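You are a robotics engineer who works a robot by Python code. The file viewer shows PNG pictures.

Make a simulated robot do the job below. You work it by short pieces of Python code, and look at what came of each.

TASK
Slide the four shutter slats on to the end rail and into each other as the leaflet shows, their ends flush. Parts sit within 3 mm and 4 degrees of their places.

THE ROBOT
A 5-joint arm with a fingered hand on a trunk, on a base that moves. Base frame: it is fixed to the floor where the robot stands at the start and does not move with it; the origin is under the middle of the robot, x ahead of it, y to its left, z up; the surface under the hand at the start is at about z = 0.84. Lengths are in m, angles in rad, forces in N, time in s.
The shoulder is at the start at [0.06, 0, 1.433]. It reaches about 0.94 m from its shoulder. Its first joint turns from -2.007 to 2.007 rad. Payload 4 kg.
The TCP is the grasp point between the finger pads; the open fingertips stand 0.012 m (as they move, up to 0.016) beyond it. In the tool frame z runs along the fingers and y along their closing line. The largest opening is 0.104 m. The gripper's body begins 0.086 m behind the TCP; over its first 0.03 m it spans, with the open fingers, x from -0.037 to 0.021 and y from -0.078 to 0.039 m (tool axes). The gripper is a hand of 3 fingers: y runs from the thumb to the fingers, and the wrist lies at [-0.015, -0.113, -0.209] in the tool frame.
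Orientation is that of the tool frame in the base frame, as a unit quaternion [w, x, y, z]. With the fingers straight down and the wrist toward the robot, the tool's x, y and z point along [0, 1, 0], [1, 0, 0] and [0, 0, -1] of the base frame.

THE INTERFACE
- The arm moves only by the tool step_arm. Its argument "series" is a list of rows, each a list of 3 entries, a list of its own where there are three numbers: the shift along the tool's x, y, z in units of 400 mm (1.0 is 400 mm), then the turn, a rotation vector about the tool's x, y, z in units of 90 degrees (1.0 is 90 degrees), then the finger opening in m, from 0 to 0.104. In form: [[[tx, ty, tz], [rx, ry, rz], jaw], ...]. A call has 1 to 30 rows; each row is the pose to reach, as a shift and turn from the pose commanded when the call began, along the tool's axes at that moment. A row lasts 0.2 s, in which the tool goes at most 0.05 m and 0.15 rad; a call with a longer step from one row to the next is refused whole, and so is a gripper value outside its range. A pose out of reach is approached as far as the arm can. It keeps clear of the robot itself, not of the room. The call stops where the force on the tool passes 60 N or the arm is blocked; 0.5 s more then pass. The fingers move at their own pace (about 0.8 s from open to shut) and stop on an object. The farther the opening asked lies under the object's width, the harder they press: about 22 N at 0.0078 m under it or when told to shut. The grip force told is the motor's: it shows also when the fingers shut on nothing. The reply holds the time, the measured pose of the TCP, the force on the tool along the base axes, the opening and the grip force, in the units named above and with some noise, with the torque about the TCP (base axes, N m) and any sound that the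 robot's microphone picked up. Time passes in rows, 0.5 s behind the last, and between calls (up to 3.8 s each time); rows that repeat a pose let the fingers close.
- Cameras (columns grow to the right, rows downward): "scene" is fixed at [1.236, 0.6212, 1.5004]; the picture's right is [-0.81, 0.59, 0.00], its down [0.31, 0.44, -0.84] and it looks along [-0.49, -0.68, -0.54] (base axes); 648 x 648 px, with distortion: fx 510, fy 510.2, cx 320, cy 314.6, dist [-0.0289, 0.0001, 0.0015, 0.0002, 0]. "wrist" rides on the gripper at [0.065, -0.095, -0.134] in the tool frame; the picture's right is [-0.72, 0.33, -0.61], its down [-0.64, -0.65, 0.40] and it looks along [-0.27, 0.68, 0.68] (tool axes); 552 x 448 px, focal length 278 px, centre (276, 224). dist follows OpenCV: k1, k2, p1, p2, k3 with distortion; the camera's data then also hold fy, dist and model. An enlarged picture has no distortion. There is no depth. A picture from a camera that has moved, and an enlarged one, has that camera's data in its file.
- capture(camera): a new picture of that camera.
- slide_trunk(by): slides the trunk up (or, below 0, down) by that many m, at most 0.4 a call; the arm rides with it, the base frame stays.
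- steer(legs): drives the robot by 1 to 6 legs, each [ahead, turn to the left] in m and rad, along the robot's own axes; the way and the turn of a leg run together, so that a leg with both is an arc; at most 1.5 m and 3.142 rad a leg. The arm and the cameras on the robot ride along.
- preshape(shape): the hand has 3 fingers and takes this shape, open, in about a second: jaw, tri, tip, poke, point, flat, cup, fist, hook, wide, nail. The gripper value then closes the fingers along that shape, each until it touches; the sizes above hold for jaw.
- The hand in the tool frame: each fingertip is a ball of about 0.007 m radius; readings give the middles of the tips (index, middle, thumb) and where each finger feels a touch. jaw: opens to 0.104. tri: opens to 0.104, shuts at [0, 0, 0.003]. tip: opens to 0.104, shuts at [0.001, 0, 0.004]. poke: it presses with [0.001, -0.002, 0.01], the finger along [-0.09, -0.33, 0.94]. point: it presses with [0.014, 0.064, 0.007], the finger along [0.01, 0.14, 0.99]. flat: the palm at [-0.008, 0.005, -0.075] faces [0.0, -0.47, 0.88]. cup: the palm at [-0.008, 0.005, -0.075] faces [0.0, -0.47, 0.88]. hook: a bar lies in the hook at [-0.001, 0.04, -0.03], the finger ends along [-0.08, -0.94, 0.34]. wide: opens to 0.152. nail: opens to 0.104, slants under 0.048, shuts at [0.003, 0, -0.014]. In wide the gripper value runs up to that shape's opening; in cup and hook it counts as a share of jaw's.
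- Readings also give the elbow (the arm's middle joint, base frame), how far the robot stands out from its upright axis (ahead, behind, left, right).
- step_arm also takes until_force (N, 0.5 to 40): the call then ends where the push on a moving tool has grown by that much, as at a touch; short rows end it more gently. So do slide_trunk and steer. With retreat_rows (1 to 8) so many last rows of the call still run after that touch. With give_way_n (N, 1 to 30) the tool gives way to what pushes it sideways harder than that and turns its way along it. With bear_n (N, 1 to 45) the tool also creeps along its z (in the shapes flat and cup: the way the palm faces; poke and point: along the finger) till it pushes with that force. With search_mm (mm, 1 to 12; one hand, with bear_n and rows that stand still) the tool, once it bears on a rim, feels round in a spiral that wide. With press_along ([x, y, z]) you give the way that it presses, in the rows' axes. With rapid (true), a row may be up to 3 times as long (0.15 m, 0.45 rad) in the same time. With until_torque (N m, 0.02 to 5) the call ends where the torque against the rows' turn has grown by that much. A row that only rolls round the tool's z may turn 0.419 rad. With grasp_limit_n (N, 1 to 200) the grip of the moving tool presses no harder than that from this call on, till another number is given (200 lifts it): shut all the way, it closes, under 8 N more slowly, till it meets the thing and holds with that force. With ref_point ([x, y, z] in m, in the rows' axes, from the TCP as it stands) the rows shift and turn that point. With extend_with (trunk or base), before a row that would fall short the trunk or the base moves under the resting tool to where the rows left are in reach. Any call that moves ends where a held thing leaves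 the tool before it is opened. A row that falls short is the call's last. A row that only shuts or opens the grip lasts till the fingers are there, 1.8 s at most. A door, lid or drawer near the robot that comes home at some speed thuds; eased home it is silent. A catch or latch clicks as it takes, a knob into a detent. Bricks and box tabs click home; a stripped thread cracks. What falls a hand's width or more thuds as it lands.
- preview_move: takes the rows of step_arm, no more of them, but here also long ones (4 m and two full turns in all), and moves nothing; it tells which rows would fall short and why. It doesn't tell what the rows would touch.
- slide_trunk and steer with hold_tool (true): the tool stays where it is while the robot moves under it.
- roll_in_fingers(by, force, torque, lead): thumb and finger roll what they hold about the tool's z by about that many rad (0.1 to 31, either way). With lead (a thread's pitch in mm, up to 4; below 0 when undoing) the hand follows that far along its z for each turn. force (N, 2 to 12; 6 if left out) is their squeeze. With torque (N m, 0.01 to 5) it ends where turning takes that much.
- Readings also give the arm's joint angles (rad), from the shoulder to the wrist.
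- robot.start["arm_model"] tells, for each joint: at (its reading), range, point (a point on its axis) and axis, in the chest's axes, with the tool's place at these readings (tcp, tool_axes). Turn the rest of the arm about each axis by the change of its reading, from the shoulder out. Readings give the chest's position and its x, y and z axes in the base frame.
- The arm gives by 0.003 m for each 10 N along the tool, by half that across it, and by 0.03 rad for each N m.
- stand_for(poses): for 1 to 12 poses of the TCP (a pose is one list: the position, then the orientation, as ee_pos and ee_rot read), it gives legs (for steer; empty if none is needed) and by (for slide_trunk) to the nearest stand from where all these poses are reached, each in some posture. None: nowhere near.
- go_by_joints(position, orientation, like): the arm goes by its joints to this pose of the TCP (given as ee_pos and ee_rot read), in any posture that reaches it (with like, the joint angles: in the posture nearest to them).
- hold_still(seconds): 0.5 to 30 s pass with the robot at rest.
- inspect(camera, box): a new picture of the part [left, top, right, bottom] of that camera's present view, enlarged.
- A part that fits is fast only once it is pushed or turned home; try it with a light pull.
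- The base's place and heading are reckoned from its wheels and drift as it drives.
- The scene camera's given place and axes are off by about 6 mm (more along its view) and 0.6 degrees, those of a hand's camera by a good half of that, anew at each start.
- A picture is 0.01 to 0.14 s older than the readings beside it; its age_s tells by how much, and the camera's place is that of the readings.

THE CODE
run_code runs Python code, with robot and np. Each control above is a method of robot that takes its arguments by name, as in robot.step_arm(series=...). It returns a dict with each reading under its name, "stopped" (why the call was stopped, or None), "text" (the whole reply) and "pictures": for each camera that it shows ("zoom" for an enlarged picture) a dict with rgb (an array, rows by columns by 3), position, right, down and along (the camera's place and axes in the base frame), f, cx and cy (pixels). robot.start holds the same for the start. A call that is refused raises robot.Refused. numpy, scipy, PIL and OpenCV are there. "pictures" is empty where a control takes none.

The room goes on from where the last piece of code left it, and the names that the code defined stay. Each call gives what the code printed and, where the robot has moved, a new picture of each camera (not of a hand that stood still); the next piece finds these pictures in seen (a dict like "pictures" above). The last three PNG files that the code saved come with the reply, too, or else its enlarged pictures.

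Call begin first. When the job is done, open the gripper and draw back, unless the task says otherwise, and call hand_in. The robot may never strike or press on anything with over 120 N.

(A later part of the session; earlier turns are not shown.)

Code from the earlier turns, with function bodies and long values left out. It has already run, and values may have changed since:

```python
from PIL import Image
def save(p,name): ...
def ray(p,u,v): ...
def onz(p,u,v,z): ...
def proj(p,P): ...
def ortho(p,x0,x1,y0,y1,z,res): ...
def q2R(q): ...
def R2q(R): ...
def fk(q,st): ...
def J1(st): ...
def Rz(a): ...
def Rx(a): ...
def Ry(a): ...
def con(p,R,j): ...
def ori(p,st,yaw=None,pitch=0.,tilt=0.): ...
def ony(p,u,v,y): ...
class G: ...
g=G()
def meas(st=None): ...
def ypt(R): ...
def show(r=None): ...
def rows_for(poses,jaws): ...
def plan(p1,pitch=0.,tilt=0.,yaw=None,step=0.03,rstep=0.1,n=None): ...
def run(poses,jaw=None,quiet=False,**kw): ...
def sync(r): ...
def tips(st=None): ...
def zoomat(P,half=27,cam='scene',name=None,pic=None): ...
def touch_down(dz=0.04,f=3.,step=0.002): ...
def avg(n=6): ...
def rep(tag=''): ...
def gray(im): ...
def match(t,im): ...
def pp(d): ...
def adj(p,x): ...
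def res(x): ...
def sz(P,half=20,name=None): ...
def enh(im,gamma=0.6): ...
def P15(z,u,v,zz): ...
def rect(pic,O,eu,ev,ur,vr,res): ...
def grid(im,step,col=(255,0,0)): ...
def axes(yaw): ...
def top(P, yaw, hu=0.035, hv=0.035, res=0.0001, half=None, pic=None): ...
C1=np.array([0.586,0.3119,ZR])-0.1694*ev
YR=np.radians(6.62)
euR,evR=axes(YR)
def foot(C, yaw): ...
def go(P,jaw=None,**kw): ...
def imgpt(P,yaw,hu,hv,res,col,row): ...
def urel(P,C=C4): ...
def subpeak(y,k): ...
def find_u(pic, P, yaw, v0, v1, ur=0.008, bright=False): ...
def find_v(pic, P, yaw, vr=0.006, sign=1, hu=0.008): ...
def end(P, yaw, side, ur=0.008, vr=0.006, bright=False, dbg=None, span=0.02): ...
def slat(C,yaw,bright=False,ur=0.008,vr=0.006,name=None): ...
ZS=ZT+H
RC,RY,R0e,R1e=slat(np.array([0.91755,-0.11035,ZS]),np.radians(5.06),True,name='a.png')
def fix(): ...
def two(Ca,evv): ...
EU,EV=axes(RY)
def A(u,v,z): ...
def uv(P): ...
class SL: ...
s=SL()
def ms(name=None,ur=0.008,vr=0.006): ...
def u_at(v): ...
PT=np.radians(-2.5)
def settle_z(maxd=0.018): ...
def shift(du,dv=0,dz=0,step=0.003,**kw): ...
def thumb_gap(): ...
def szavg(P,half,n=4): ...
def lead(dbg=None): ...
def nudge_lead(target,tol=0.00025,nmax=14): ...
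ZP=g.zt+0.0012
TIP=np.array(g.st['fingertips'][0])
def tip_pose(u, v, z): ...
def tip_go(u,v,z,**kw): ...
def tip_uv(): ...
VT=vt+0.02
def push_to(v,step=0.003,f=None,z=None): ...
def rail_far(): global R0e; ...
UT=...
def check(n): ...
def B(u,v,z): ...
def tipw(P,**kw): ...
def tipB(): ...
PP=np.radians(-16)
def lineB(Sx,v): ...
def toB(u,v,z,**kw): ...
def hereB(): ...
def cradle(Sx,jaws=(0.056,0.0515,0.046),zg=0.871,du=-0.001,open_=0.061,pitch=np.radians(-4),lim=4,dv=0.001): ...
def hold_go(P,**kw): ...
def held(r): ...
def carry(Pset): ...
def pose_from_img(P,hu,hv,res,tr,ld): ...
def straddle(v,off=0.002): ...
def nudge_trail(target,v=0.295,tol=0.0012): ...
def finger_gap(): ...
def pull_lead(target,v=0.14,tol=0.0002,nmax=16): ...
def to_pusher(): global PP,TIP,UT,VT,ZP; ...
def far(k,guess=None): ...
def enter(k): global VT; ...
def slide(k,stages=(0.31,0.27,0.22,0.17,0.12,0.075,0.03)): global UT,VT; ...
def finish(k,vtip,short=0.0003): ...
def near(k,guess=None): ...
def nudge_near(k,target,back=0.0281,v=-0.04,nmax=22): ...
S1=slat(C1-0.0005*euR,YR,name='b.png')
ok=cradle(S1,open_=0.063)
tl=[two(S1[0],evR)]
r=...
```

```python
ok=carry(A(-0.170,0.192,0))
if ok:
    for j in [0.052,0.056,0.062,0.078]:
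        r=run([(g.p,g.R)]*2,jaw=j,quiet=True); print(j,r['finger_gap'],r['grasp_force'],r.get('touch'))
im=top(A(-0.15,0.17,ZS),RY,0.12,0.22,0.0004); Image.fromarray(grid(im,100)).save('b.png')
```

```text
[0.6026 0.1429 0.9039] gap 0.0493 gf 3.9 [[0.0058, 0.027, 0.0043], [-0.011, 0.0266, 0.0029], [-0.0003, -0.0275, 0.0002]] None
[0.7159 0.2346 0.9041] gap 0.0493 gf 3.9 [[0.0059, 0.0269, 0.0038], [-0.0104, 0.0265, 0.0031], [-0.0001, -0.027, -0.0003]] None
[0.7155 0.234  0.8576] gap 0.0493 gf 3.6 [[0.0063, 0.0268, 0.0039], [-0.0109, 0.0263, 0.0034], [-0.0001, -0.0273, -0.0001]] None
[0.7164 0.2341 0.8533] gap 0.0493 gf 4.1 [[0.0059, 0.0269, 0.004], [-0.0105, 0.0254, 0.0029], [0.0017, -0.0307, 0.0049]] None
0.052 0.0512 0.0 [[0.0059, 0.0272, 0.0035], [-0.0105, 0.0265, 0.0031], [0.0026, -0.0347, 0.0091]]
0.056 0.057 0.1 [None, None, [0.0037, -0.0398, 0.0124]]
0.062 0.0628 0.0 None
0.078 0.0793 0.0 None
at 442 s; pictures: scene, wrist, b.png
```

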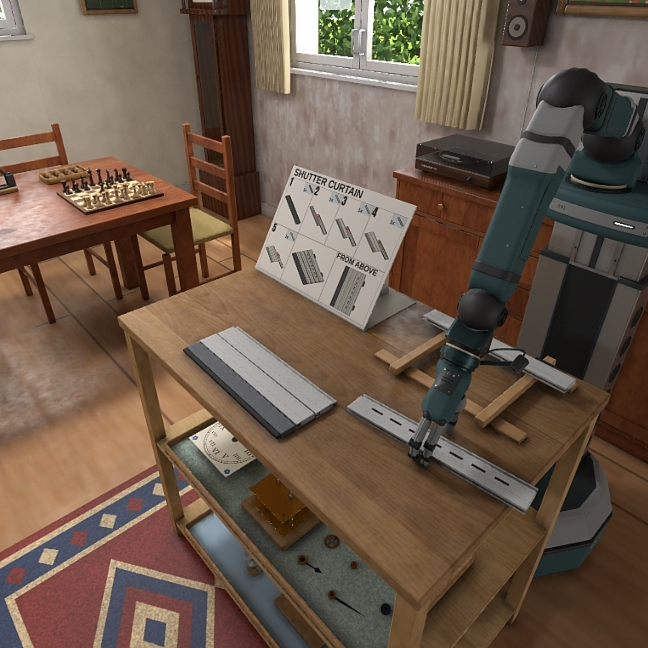

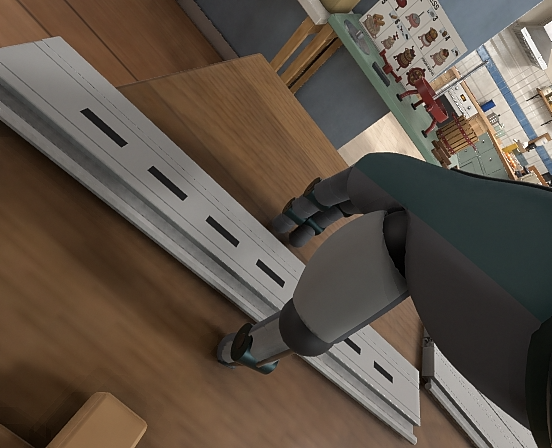

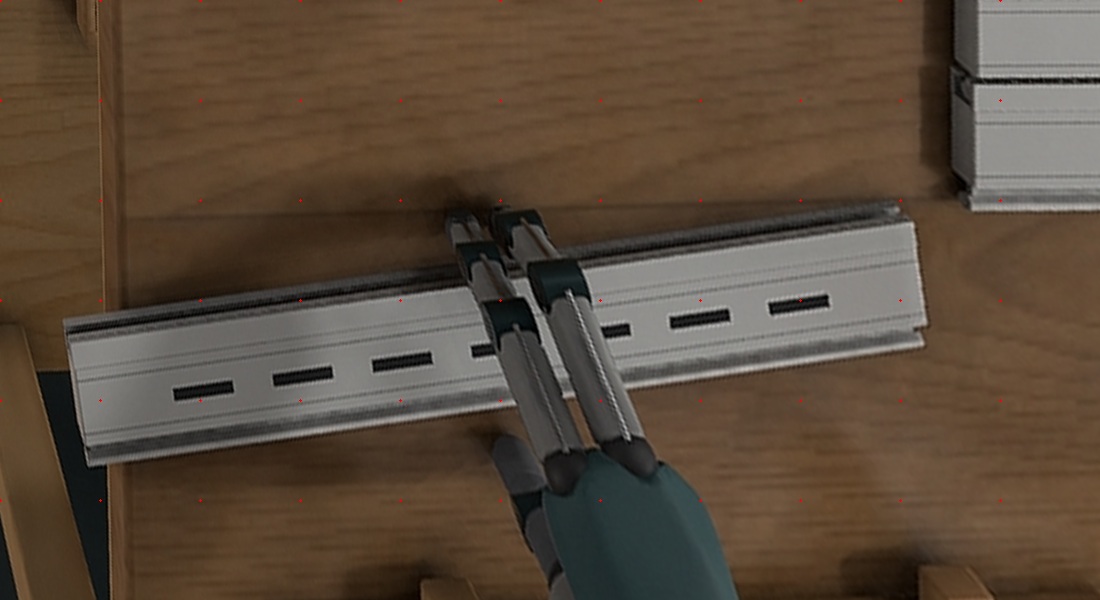

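```python
pose_from_img(A(-0.15,0.17,ZS),0.12,0.22,0.0004,(80,407),(922,287)); ms()
UL,UTR=-0.1350,-0.1368
def big_trail(UTR,v=0.31,margin=0.003):
    straddle(v)
    gp,v=thumb_gap(); fr=(v-uv(s.e0)[1])/0.339
    d=UTR-margin-uv(s.e1)[0]; need=d*(fr+0.08*(1-fr))
    shift(gp+need,step=0.004)
    shift(-0.003); shift(0,0,0.025,step=0.01); go(A(UTR-0.005,0.20,0.89),pitch=PT,quiet=True)
    s.C=s.C+0.54*d*EU; s.y-=0.92*d/0.339; ms('a.png',ur=0.012)
big_trail(UTR)
```

```text
slat C [0.7176 0.233  0.8512] yaw 13.29 len 0.34
  lead [-144.44   22.21] trail [-193.07  358.72]
t 449.2 p [0.6941 0.3479 0.8538] ypt [22.95 -2.61 -0.61] F [0.0, 0.1, 0.5] T [0.02, 0.02, -0.03] gap 0.081 gf 0.1 stop stopped in row 10: the force on the tool changed by as much as was asked; the commanded pose now lies on the row's line, as far along as the tool got
touch [None, None, [0.0029, -0.0538, 0.0103]]
thumb gap (np.float64(0.011705972027177491), np.float64(0.29456375976579585)) [0.6477 0.3313 0.8484]
slat C [0.7464 0.2354 0.8512] yaw 4.78 len 0.3398
  lead [-140.74   20.45] trail [-139.04  360.2 ]
at 456 s; pictures: scene, wrist, a.png
```

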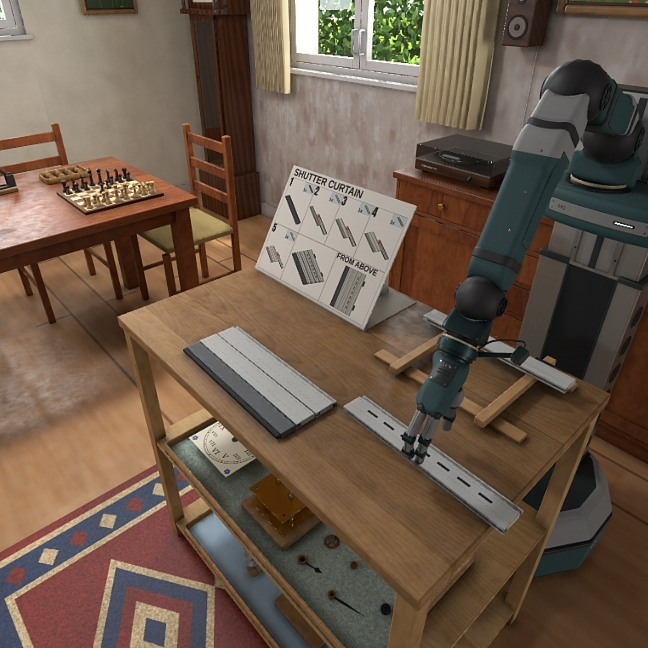

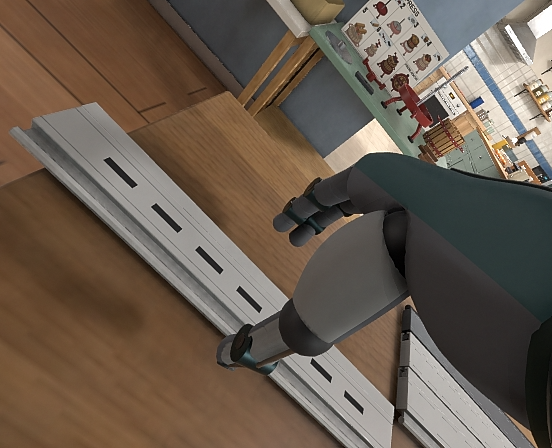

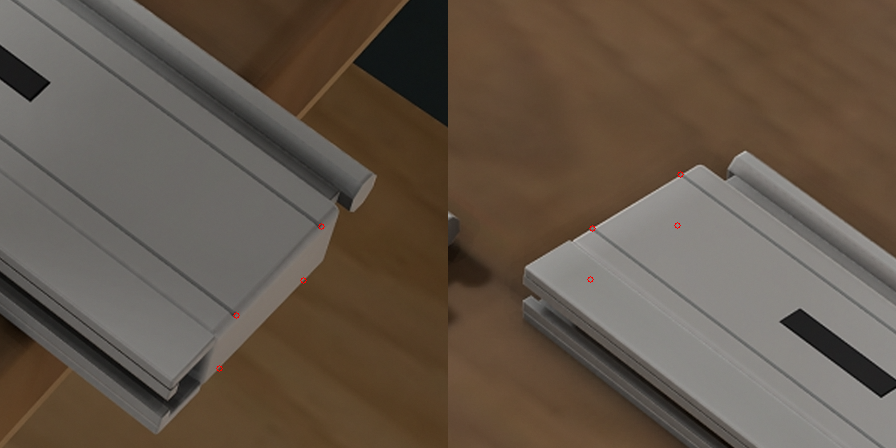

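```python
def nudge_lead(target,tol=0.0003,nmax=18):
    gp,_=thumb_gap()
    if gp>0.003: shift(gp-0.003)
    for i in range(nmax):
        e=target-lead()[0]; print(i,'lead err mm',round(e*1000,2),'gap',round(thumb_gap()[0]*1000,1))
        if e<tol: break
        shift(max(0.0004,min(0.4*e,0.002)))
    shift(-0.004)
straddle(0.135,0.006); nudge_lead(-0.1351); s.C=s.C+0.004*EU; ms('a.png')
```

```text
t 461.7 p [0.7546 0.1825 0.8533] ypt [ 7.06 -2.67 -0.08] F [0.0, -0.1, 0.6] T [-0.01, 0.05, -0.04] gap 0.0811 gf 0.1 stop stopped in row 10: the force on the tool changed by as much as was asked; the commanded pose now lies on the row's line, as far along as the tool got
touch [None, None, [0.0028, -0.054, 0.0112]]
thumb gap (np.float64(0.009904187751940713), np.float64(0.13404634307592217)) [0.7071 0.1754 0.8486]
0 lead err mm 5.67 gap 3.8
1 lead err mm 5.43 gap 1.2
2 lead err mm 2.25 gap 2.1
3 lead err mm 1.67 gap 1.3
4 lead err mm 1.03 gap 0.6
5 lead err mm 0.71 gap 0.8
6 lead err mm -0.12 gap 1.1
slat C [0.7505 0.2358 0.8512] yaw 5.31 len 0.3397
  lead [-134.98   20.49] trail [-136.41  360.21]
at 467 s; pictures: scene, wrist, a.png
```

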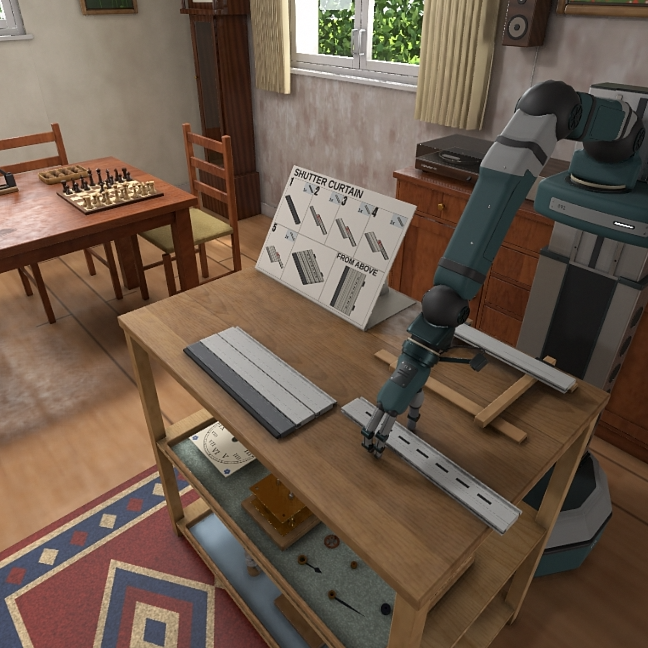

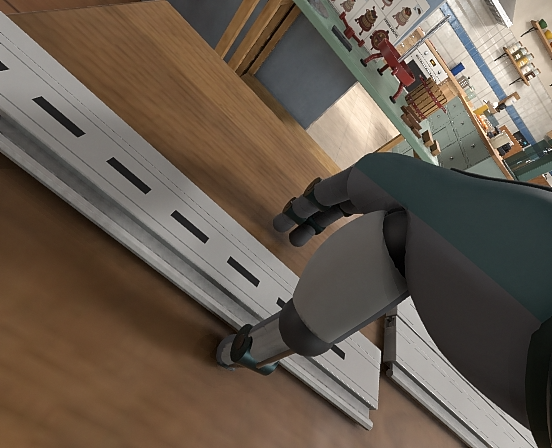

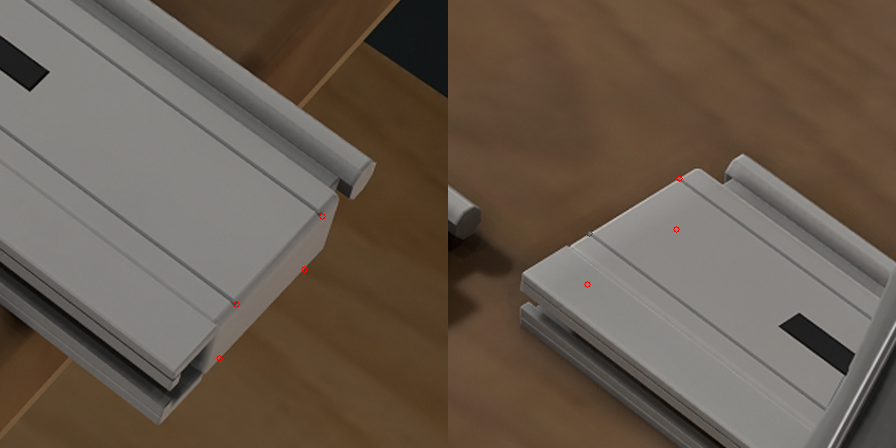

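```python
POFF=0.006
def to_pusher():
    global PP,UT,VT,ZP,TIP
    shift(0,0,0.045,step=0.012)
    r=robot.preshape(shape='poke'); g.st=r; g.jaw=0.0; PP=np.radians(-12)
    ut,vt=uv(s.e1); ut+=POFF
    tip_go(ut,vt+0.018,0.885,step=0.025,quiet=True); run([(g.p,g.R)]*2,quiet=True); TIP=np.array(g.st['fingertips'][0]); fix()
    tip_go(ut,vt+0.018,0.865,step=0.008,quiet=True); e=meas()[0]-g.p; g.p=g.p+0.5*e
    tip_go(ut,vt+0.018,ZP+0.0003,step=0.005,quiet=True); e=meas()[0]-g.p; g.p=g.p+0.33*e
    UT=ut; VT=vt+0.018; print(tip_uv(),tips()[0][2])
def enter(k):
    global VT
    f0=far(k-1); n0=near(k-1); g.prev_near=n0; print('prev near',uv(n0)*1000,'far',uv(f0)*1000)
    lv=uv(s.e0)[1]; VT=uv(s.e1)[1]+0.0072-(lv-0.010); push_to(VT,0.002,z=ZP+0.0003)
    s.e0=end(s.e0-(lv-0.010)*EV,s.y,-1,0.003,0.005); print('lead',uv(s.e0)*1000)
    d=uv(s.e0)[1]-0.003; VT-=d; push_to(VT,0.002,z=ZP+0.0003)
    s.e0=end(s.e0-d*EV,s.y,-1,0.003,0.003); sp=uv(n0)[0]-uv(s.e0)[0]; print('lead',uv(s.e0)*1000,'spacing',sp*1000)
    if not 0.0443<sp<0.0459: return False
    for i in range(7):
        VT-=0.0012; push_to(VT,0.002,z=ZP+0.0003); f=far(k-1,f0); m=(uv(f)-uv(f0))*1000; print('   prev moved',m.round(2))
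        if abs(m[1])>0.4: return False
    return True
to_pusher(); ok=enter(3); print(ok)
z=sz(A(-0.12,0,0.847),25,'a.png')
```

```text
[-0.131   0.3778] 0.849662602389607
prev near [-89.7364   0.7623] far [ -87.8108 -337.6352]
tip [-130.7  357.2] z 0.8485 F [0.1, 0.0, -1.0] None None
lead [-135.266    10.7161]
tip [-130.3  349.4] z 0.849 F [-0.3, 0.2, -0.1] None None
lead [-135.3607    4.0844] spacing 45.62420984843779
tip [-130.8  349.6] z 0.8479 F [0.4, -0.2, -0.7] None None
   prev moved [-0.02 -0.  ]
tip [-130.8  348.4] z 0.8469 F [-1.0, 0.1, 0.1] None None
   prev moved [-0.03 -0.  ]
tip [-131.3  346.8] z 0.8486 F [0.0, 0.2, -0.1] None None
   prev moved [-0.02 -0.  ]
tip [-131.1  346.3] z 0.8486 F [-0.7, -0.2, -0.9] None None
   prev moved [-0.02 -0.  ]
tip [-130.8  344.5] z 0.8482 F [0.0, 0.5, -0.2] None None
   prev moved [-0.02 -0.01]
tip [-130.2  344. ] z 0.8487 F [0.3, 0.3, 0.1] None None
   prev moved [-0.02 -0.  ]
tip [-130.5  341.9] z 0.8483 F [-0.3, 0.5, -0.1] None None
   prev moved [-0.02 -0.01]
True
at 483 s; pictures: scene, wrist, a.png
```

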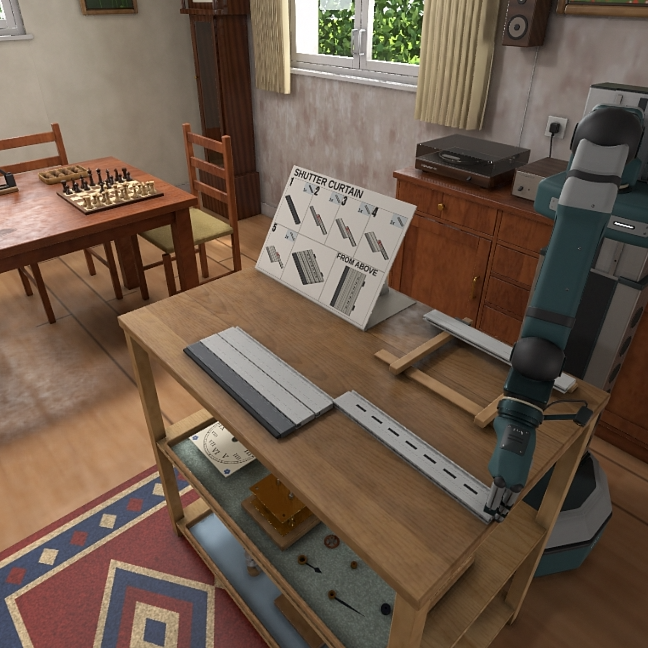

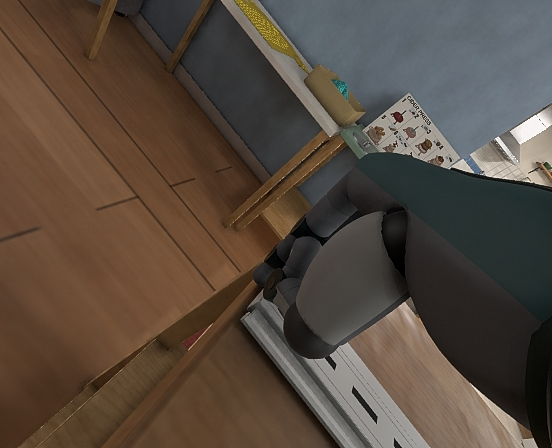

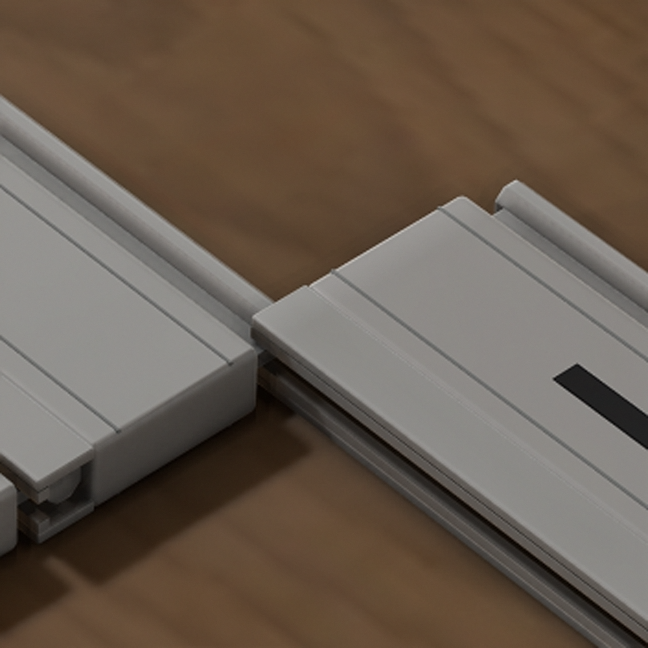

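```python
def slide(k,stages=(0.31,0.27,0.22,0.17,0.12,0.075,0.03)):
    global UT,VT
    f0=far(k-1); a=uv(f0); b=uv(g.prev_near); off=0.
    for v in stages:
        ul=b[0]+(b[0]-a[0])*(v-b[1])/(b[1]-a[1])-0.0451+POFF
        UT=ul-off; VT=v
        r=push_to(v,0.004,f=5,z=ZP+0.0003); m=(uv(far(k-1,f0))-a)*1000; print('   prev moved',m.round(2),'want u',round(ul*1000,1))
        if r['stopped'] or abs(m[1])>1.0: return False
        off+=0.4*(tip_uv()[0]-ul)
    return True
ok=slide(3); print(ok)
if ok:
    finish(3,VT,0.0001)
    shift(0,0,0.04,step=0.01); go(A(-0.22,0.20,0.95),pitch=PP)
    E=check(3)
z=sz(A(-0.07,0,0.847),55,'a.png')
```

```text
tip [-129.3  311.7] z 0.8479 F [-0.3, -0.6, 0.6] None None
   prev moved [-0.02  0.  ] want u -130.6
tip [-130.8  270.4] z 0.8476 F [0.4, 0.3, -0.3] None None
   prev moved [-0.02  0.  ] want u -130.4
tip [-127.8  221.1] z 0.8475 F [1.0, 0.8, 2.5] [[0.0036, 0.0035, 0.0103], None, None] None
   prev moved [-0.02  0.  ] want u -130.1
tip [-127.1  169.3] z 0.8479 F [-1.2, 0.6, 2.9] [[0.0039, 0.0039, 0.0106], None, None] None
   prev moved [-0.02  0.  ] want u -129.8
tip [-128.4  119.6] z 0.8461 F [0.1, 1.0, 1.4] [[0.0029, 0.0031, 0.0088], None, None] None
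   prev moved [-0.12 -0.31] want u -129.5
tip [-125.5   73.5] z 0.8448 F [0.0, 2.0, 3.5] [[0.004, 0.0055, 0.0112], None, None] None
   prev moved [-0.33 -0.45] want u -129.3
time_s: 503.3
ee_pos: [0.77, 0.0794, 0.8499]
ee_rot: [0.074, 0.718, 0.688, 0.076]
force: [-1.1, 0.5, 4.5]
wrist_torque: [0.04, 0.0, -0.01]
finger_gap: 0.0001
grasp_force: 0.1
shape: poke
fingertips: [[0.0017, 0.004, 0.0041], [-0.0093, -0.0044, -0.0474], [0.0059, -0.0035, -0.041]]
touch: [[0.0042, 0.0071, 0.0118], -, -]
joint angles: [0.131, 1.239, 0.0, 1.471, 0.0, -0.414, 0.007]
elbow: [0.4457, 0.0742, 1.3277]
joints allow a turn about the tool's z of: [0.0, 0.0]
trunk travel left (down, up): [-0.765, 0.225]
robot x, y, heading: [0.0516, 0.0819, 0.101]
stands out: [0.748, 0.289, 0.326, 0.326]
chest position: [0.037, 0.0813, 1.2544]
chest axes: [[0.9953, 0.0958, 0.0132], [-0.0958, 0.9954, -0.0007], [-0.0132, -0.0005, 0.9999]]
stopped in row 12: the force on the tool changed by as much as was asked; the commanded pose now lies on the row's line, as far along as the tool got
tip [-125.2   33.9] z 0.8467 F [-1.1, 0.5, 4.5] [[0.0042, 0.0071, 0.0118], None, None] stopped in row 12: the force on the tool changed by as much as was asked; the commanded pose now lies on the row's line, as far along as the tool got
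   prev moved [-0.37 -0.54] want u -129.0
False
at 503 s; pictures: scene, wrist, a.png
```

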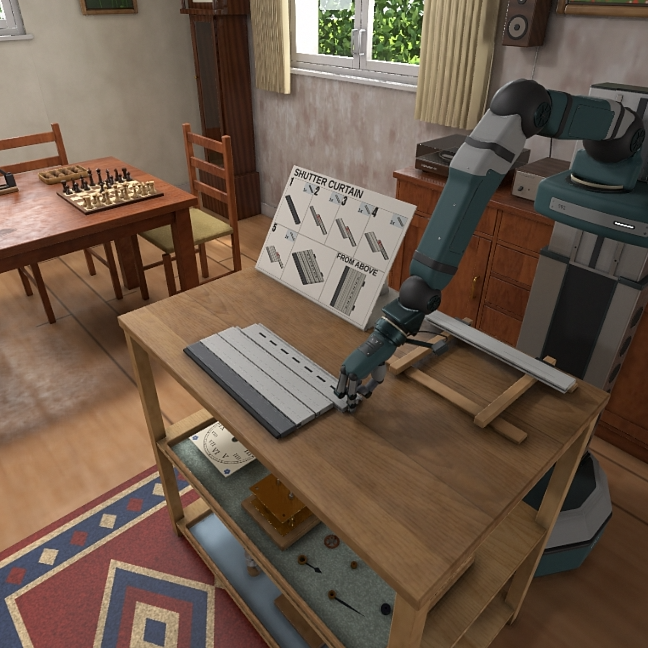

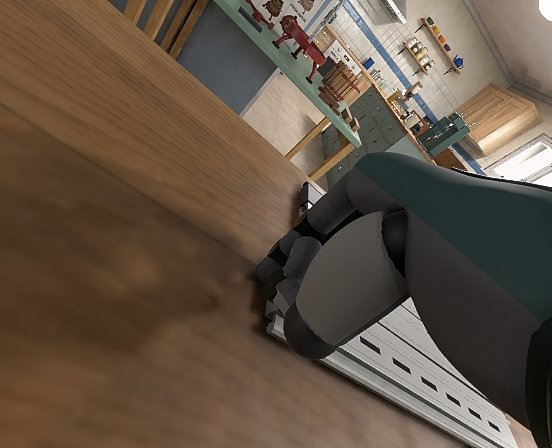

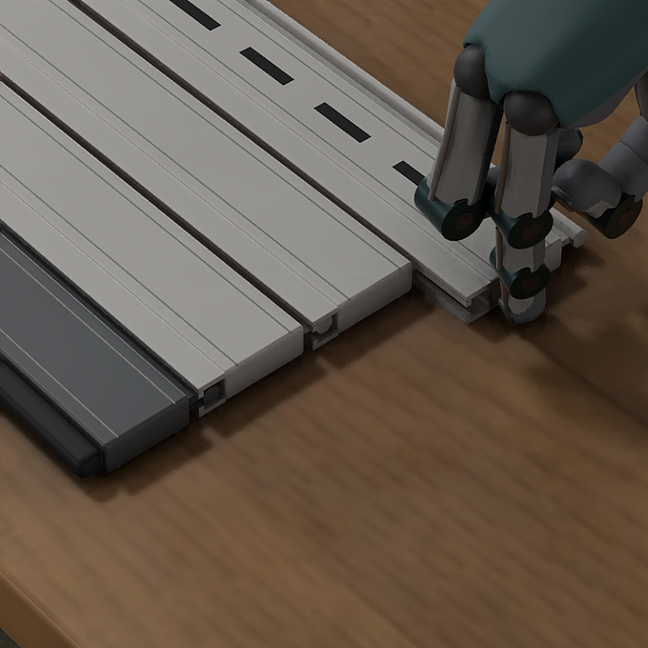

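```python
shift(0,0.008,0.003,step=0.002); shift(0,0.003,0.002); run([(g.p,g.R)]*2,quiet=True); fix(); TIP=np.array(g.st['fingertips'][0]); print(TIP,tip_uv(),tips()[0][2])
UT=-0.135+0.004; VT=tip_uv()[1]
push_to(VT,0.002,z=ZP+0.0008)
f3=end(A(-0.134,0.027-0.3386,ZS),RY,-1,0.005,0.008); print(uv(f3)*1000)
def finish(k,f,short=0.0002):
    global VT
    s.e0=f; d=tip_uv()[1]-(uv(f)[1]+0.3386+0.007); VT-=d-0.001; push_to(VT,0.003,z=ZP+0.0008)
    for i in range(14):
        e=uv(s.e0)[1]-uv(R0e)[1]; print('to go mm',round(e*1000,2),'u',round(uv(s.e0)[0]*1000,2))
        if e<short+0.0005: break
        d=e-0.003 if e>0.005 else max(0.0005,0.4*(e-short))
        VT-=d; push_to(VT,0.002,z=ZP+0.0008)
        s.e0=end(s.e0-d*EV,RY,-1,0.004,0.004)
    push_to(VT+0.012,0.004,z=ZP+0.001)
finish(3,f3)
shift(0,0,0.04,step=0.01); go(A(-0.22,0.20,0.95),pitch=PP)
E=check(3)
z=sz(A(-0.07,0,0.847),55,'a.png')
```

```text
[ 0.0032 -0.0002  0.0033] [-0.1301  0.0473] 0.849627770745218
tip [-130.5   49.6] z 0.8486 F [0.1, 0.2, 0.9] None None
[-134.8861 -314.9865]
tip [-129.9   30.7] z 0.8483 F [-0.8, 0.1, 0.2] None None
to go mm 23.42 u -134.89
tip [-129.6    9. ] z 0.8478 F [0.3, -0.5, 0.5] None None
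to go mm 0.58 u -134.7
tip [-130.9   23. ] z 0.8486 F [0.2, -0.3, 0.9] None None
t 516.3 p [0.6657 0.2399 0.9495] ypt [ 13.63 -11.62   0.08] F [-0.7, 0.0, 0.0] T [-0.02, -0.02, -0.02] gap 0.0001 gf 0.0 stop None
0 near [-0.   -0.01] far [   0.  -338.4]
1 near [-45.69  -0.44] far [ -43.89 -338.86]
2 near [-90.42   0.22] far [ -88.16 -338.17]
3 near [-134.82    0.5 ] far [-134.69 -337.81]
at 516 s; pictures: scene, wrist, a.png
```

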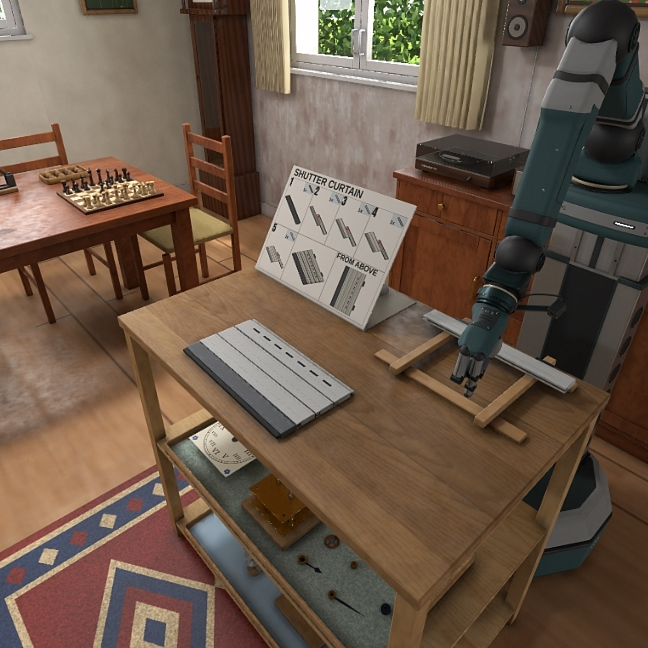

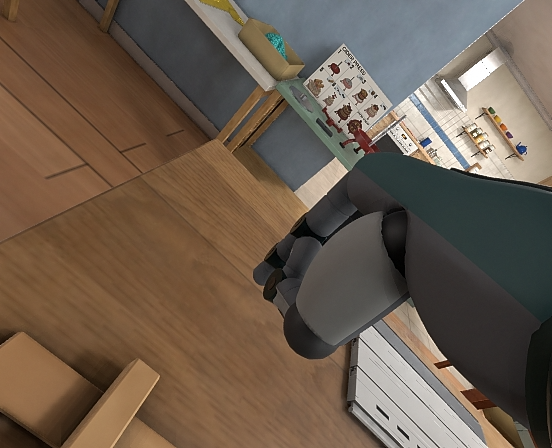

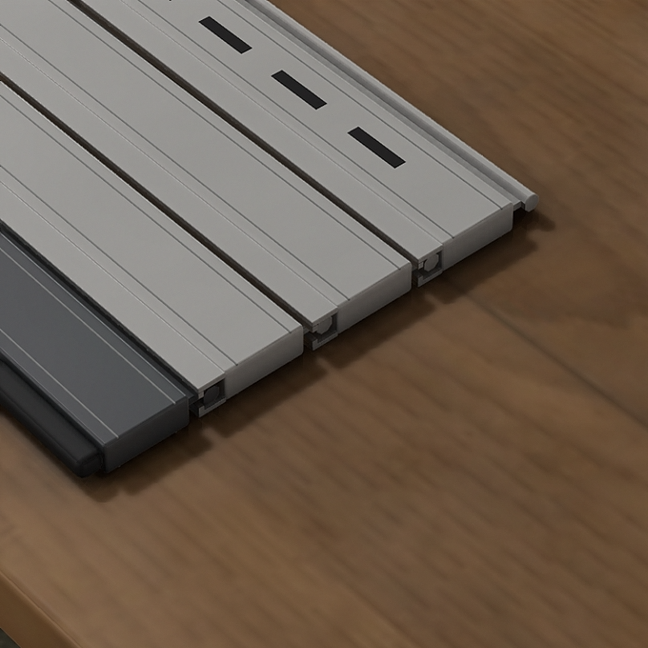

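```python
r=robot.slide_trunk(by=0.05); sync(r)
r=robot.preshape(shape='jaw'); g.st=r; g.jaw=0.104
go(B(-0.10,0,0.95),jaw=0.056,pitch=np.radians(-4),quiet=True)
go(B(-0.176,0,0.92),jaw=0.056,pitch=np.radians(-4))
S3=slat(C1-0.181*euR,YR,name='b.png'); print(np.round(urel(S3[2],C1),4),np.round(urel(S3[3],C1),4))
im=top(C1-0.17*euR,YR,0.08,0.19,0.0004); Image.fromarray(grid(im,100)).save('a.png')
```

```text
time_s: 522.4
ee_pos: [0.4409, 0.1205, 0.9236]
ee_rot: [0.026, 0.684, 0.728, 0.024]
force: [1.2, -0.1, -0.3]
wrist_torque: [0.01, 0.0, 0.01]
finger_gap: 0.0551
grasp_force: 0.1
shape: jaw
fingertips: [[0.0059, 0.0351, 0.0045], [-0.0107, 0.0353, 0.004], [0.0006, -0.0357, 0.003]]
joint angles: [0.04, 0.962, 0.0, 2.524, 0.0, -1.049, -0.009]
elbow: [0.4108, 0.1024, 1.4634]
out of reach, approached as far as the arm can: row 3 (row 3: joint 3 at its end (1 is at the shoulder); short by 0.01 m and 0.0 rad)
joints allow a turn about the tool's z of: [0.0, 0.0]
trunk travel left (down, up): [-0.815, 0.175]
robot x, y, heading: [0.0516, 0.0819, 0.101]
stands out: [0.454, 0.289, 0.326, 0.326]
chest position: [0.0378, 0.0814, 1.3039]
chest axes: [[0.9953, 0.0959, 0.0127], [-0.0959, 0.9954, -0.0006], [-0.0127, -0.0006, 0.9999]]
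t 522.4 p [0.4409 0.1205 0.9236] ypt [ 3.58 -4.05 -0.29] F [1.2, -0.1, -0.3] T [0.01, 0.0, 0.01] gap 0.0551 gf 0.1 stop None
slat C [0.4261 0.1237 0.8755] yaw 5.77 len 0.3387
[-0.1829 -0.1684] [-0.1779  0.1703]
at 522 s; pictures: scene, wrist, b.png, a.png
```

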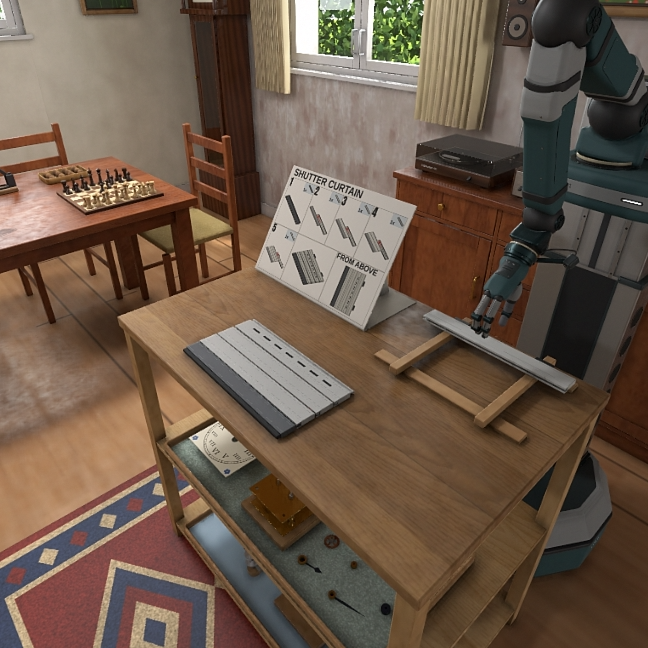

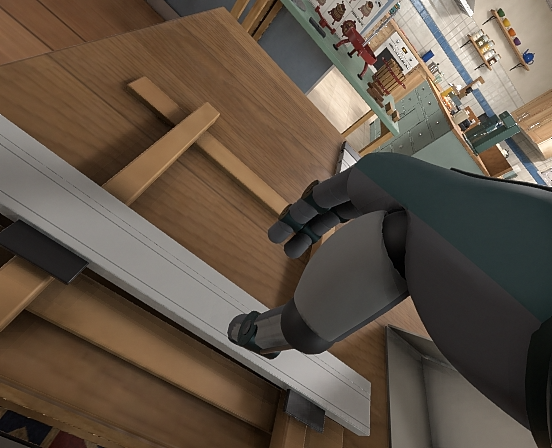

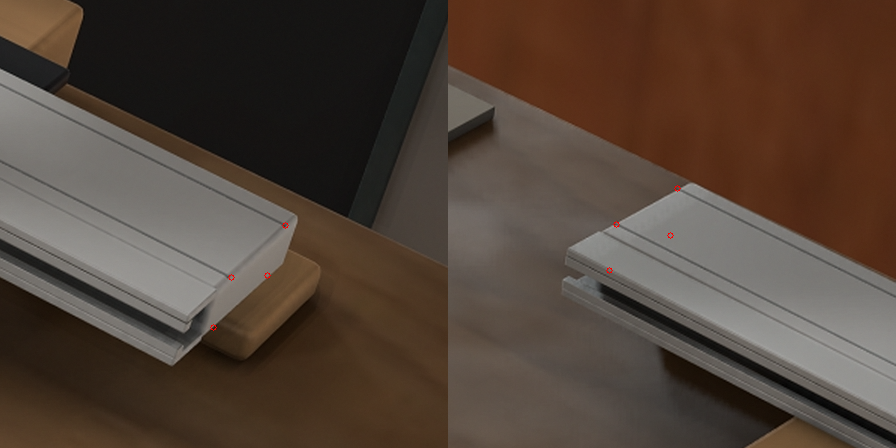

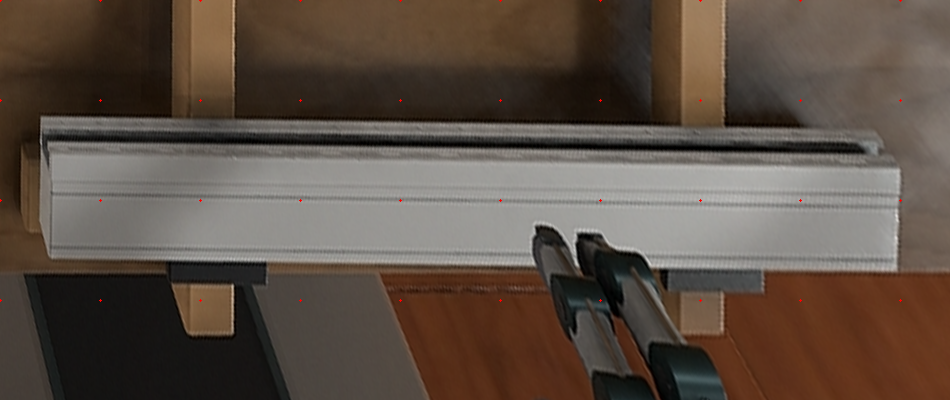

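```python
r=robot.slide_trunk(by=0.05); sync(r)
go(B(-0.176,0,0.92),pitch=np.radians(-4),quiet=True)
ok=cradle(S3,jaws=(0.045,0.0405,0.035),zg=0.8718,du=0.005,open_=0.054,lim=5)
tl=[two(S3[0],evR)]
if ok:
    r=hold_go(g.p+[0,0,0.006],n=3); tl.append(two(S3[0],evR))
    r=robot.hold_still(seconds=1); g.st=r; show(); print(r['mean force'],r.get('touch')); tl.append(two(S3[0],evR))
Image.fromarray(np.hstack(tl)).save('a.png')
```

```text
cmd [0.431  0.1252 0.8718] err(mm) [0.8 0.3 0.3] dypt [-0.04  0.01  0.03] q [0.024, 1.321, 0.0, 2.304, 0.0, -1.185, -0.035]
None
0.045 0.0464 0.0 None
0.0405 0.0392 1.0 [[0.0056, 0.0212, 0.0043], [-0.0105, 0.0209, 0.0034], [0.0005, -0.0212, 0.0026]]
0.035 0.0377 5.1 [[0.0063, 0.0215, 0.004], [-0.0119, 0.021, 0.0037], [0.0, -0.0205, 0.0039]]
[0.8701 0.8701 0.8678]
[0.4305 0.1251 0.8776] gap 0.0377 gf 5.3 [[0.0055, 0.0204, 0.0044], [-0.0105, 0.0205, 0.0046], [-0.0007, -0.0207, 0.0041]] None
t 534.7 p [0.4303 0.1252 0.8776] ypt [ 5.81 -3.99 -1.34] F [-0.5, 0.4, -0.7] T [0.01, -0.01, 0.0] gap 0.0377 gf 5.1 stop None
[0.16, 0.15, -0.8] [[0.006, 0.0212, 0.0042], [-0.011, 0.0214, 0.0036], [-0.0008, -0.0209, 0.004]]
at 535 s; pictures: scene, wrist, a.png
```

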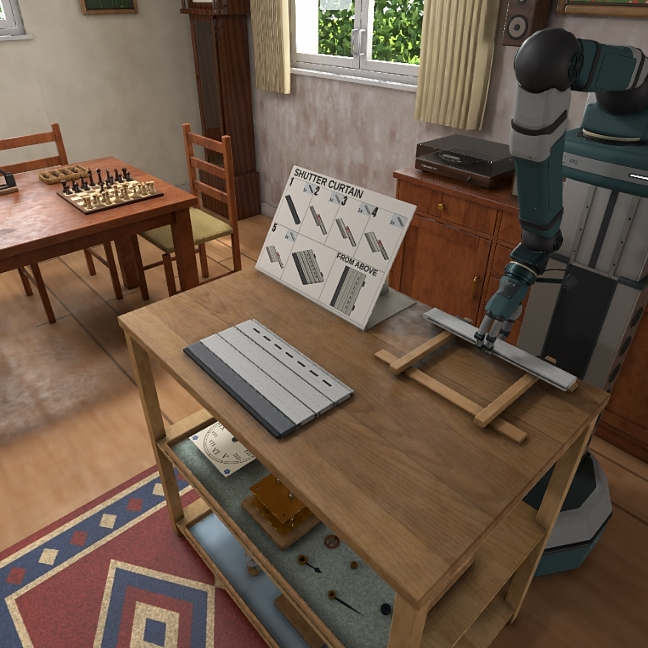

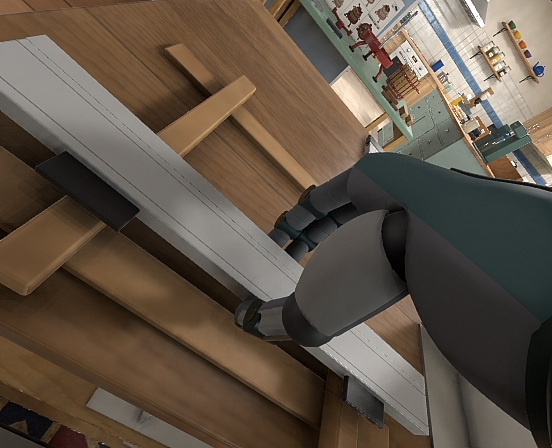

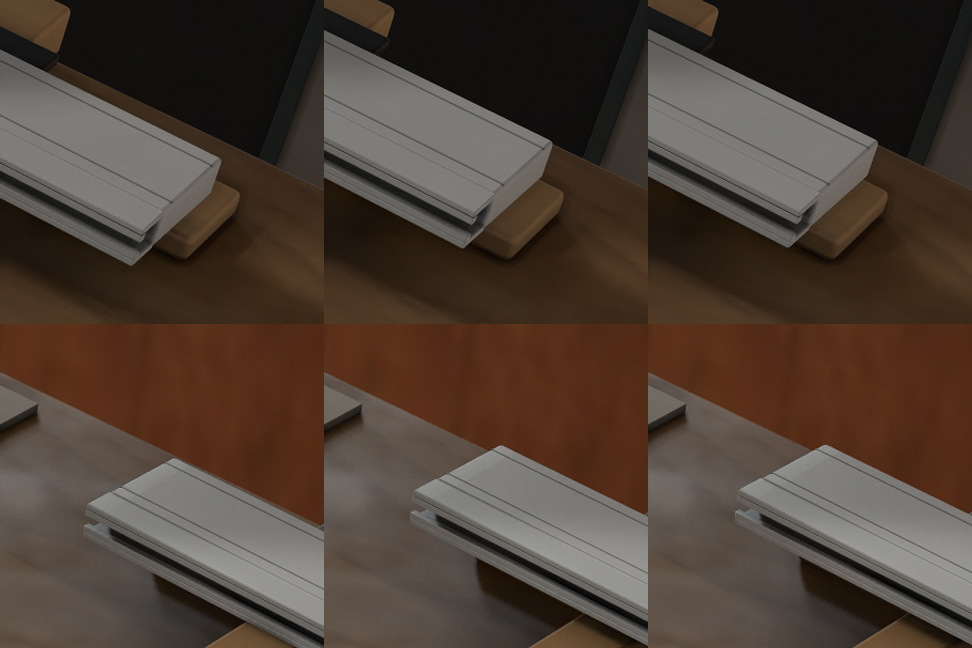

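```python
def held(r): return (not r['stopped']) and r.get('touch') and r['finger_gap']>0.034
ok=carry(A(-0.187,0.194,0))
if ok:
    for j in [0.041,0.046,0.056]:
        r=run([(g.p,g.R)]*2,jaw=j,quiet=True); print(j,r['finger_gap'],r['grasp_force'],r.get('touch'))
im=top(A(-0.19,0.17,ZS),RY,0.12,0.22,0.0004); Image.fromarray(grid(im,100)).save('b.png')
```

```text
[0.4321 0.1256 0.9046] gap 0.0377 gf 4.8 [[0.0058, 0.0203, 0.0042], [-0.0108, 0.0215, 0.0035], [-0.0001, -0.0208, 0.0042]] None
[0.6987 0.2349 0.9015] gap 0.0377 gf 4.8 [[0.0057, 0.0212, 0.0036], [-0.0114, 0.0207, 0.0047], [0.0006, -0.0203, 0.0037]] None
[0.701  0.2345 0.8586] gap 0.0377 gf 5.3 [[0.0059, 0.0217, 0.004], [-0.0116, 0.0218, 0.0043], [0.0, -0.0213, 0.0035]] None
[0.6983 0.2339 0.8543] gap 0.0377 gf 4.8 [[0.0049, 0.0209, 0.0045], [-0.0108, 0.0205, 0.0041], [-0.0007, -0.0209, 0.0038]] None
0.041 0.0398 0.1 [[0.0064, 0.0206, 0.004], None, None]
0.046 0.0442 0.2 None
0.056 0.0542 0.2 None
at 545 s; pictures: scene, wrist, b.png
```

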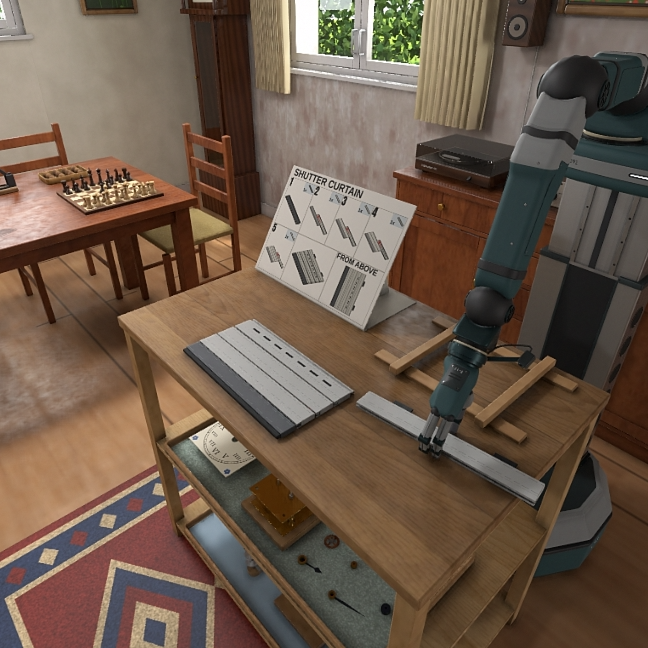

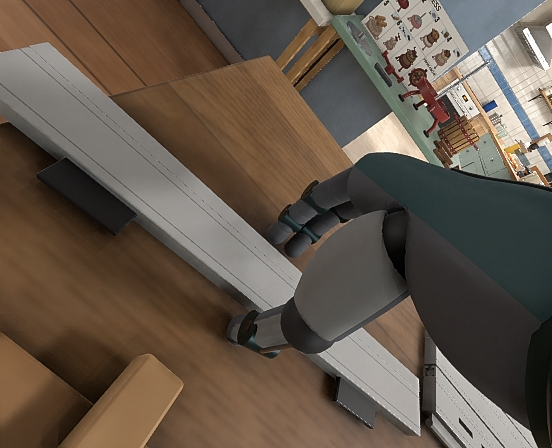

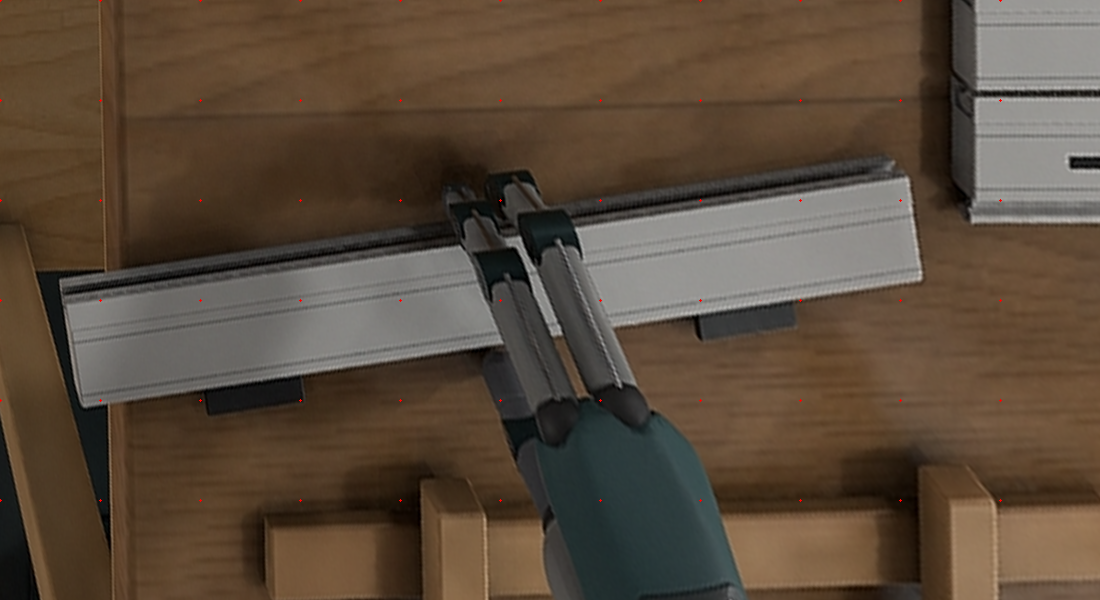

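```python
pose_from_img(A(-0.19,0.17,ZS),0.12,0.22,0.0004,(78,368),(917,242)); ms()
shift(0,0,0.028,step=0.01)
v=0.085
go(A(u_at(v)-0.002,v,0.88),jaw=0.074,pitch=0.01,step=0.02,quiet=True); run([(g.p,g.R)]*2,quiet=True); fix()
r=go(A(u_at(v)-0.002,v,0.859),pitch=0.01,step=0.005,until_force=3,quiet=True); settle_z(0.012)
gp=finger_gap(); fr=(v-uv(s.e0)[1])/0.339; d=uv(s.e0)[0]+0.1905; print(gp,fr,d)
shift(-(gp+d*(1-fr+0.07*fr)),step=0.004); shift(0.003); shift(0,0,0.028,step=0.01)
go(A(-0.2,0.2,0.89),pitch=PT,quiet=True)
s.C=s.C-0.535*d*EU; s.y-=0.93*d/0.339; ms('a.png',ur=0.012)
im=top(A(-0.19,0.17,ZS),RY,0.12,0.22,0.0004); Image.fromarray(grid(im,100)).save('b.png')
```

```text
slat C [0.6943 0.2324 0.8512] yaw 13.71 len 0.34
  lead [-166.52   23.81] trail [-217.6   359.98]
t 552.8 p [0.7165 0.1278 0.853 ] ypt [2.51 0.49 0.01] F [0.2, -1.0, 0.2] T [-0.04, 0.01, -0.01] gap 0.0758 gf 0.1 stop stopped in row 11: the force on the tool changed by as much as was asked; the commanded pose now lies on the row's line, as far along as the tool got
touch None
0.0066554242534211105 0.18050475026426205 0.023976625365698334
slat C [0.682  0.2309 0.8512] yaw 9.94 len 0.34
  lead [-189.91   22.2 ] trail [-218.8   360.92]
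at 560 s; pictures: scene, wrist, a.png, b.png
```

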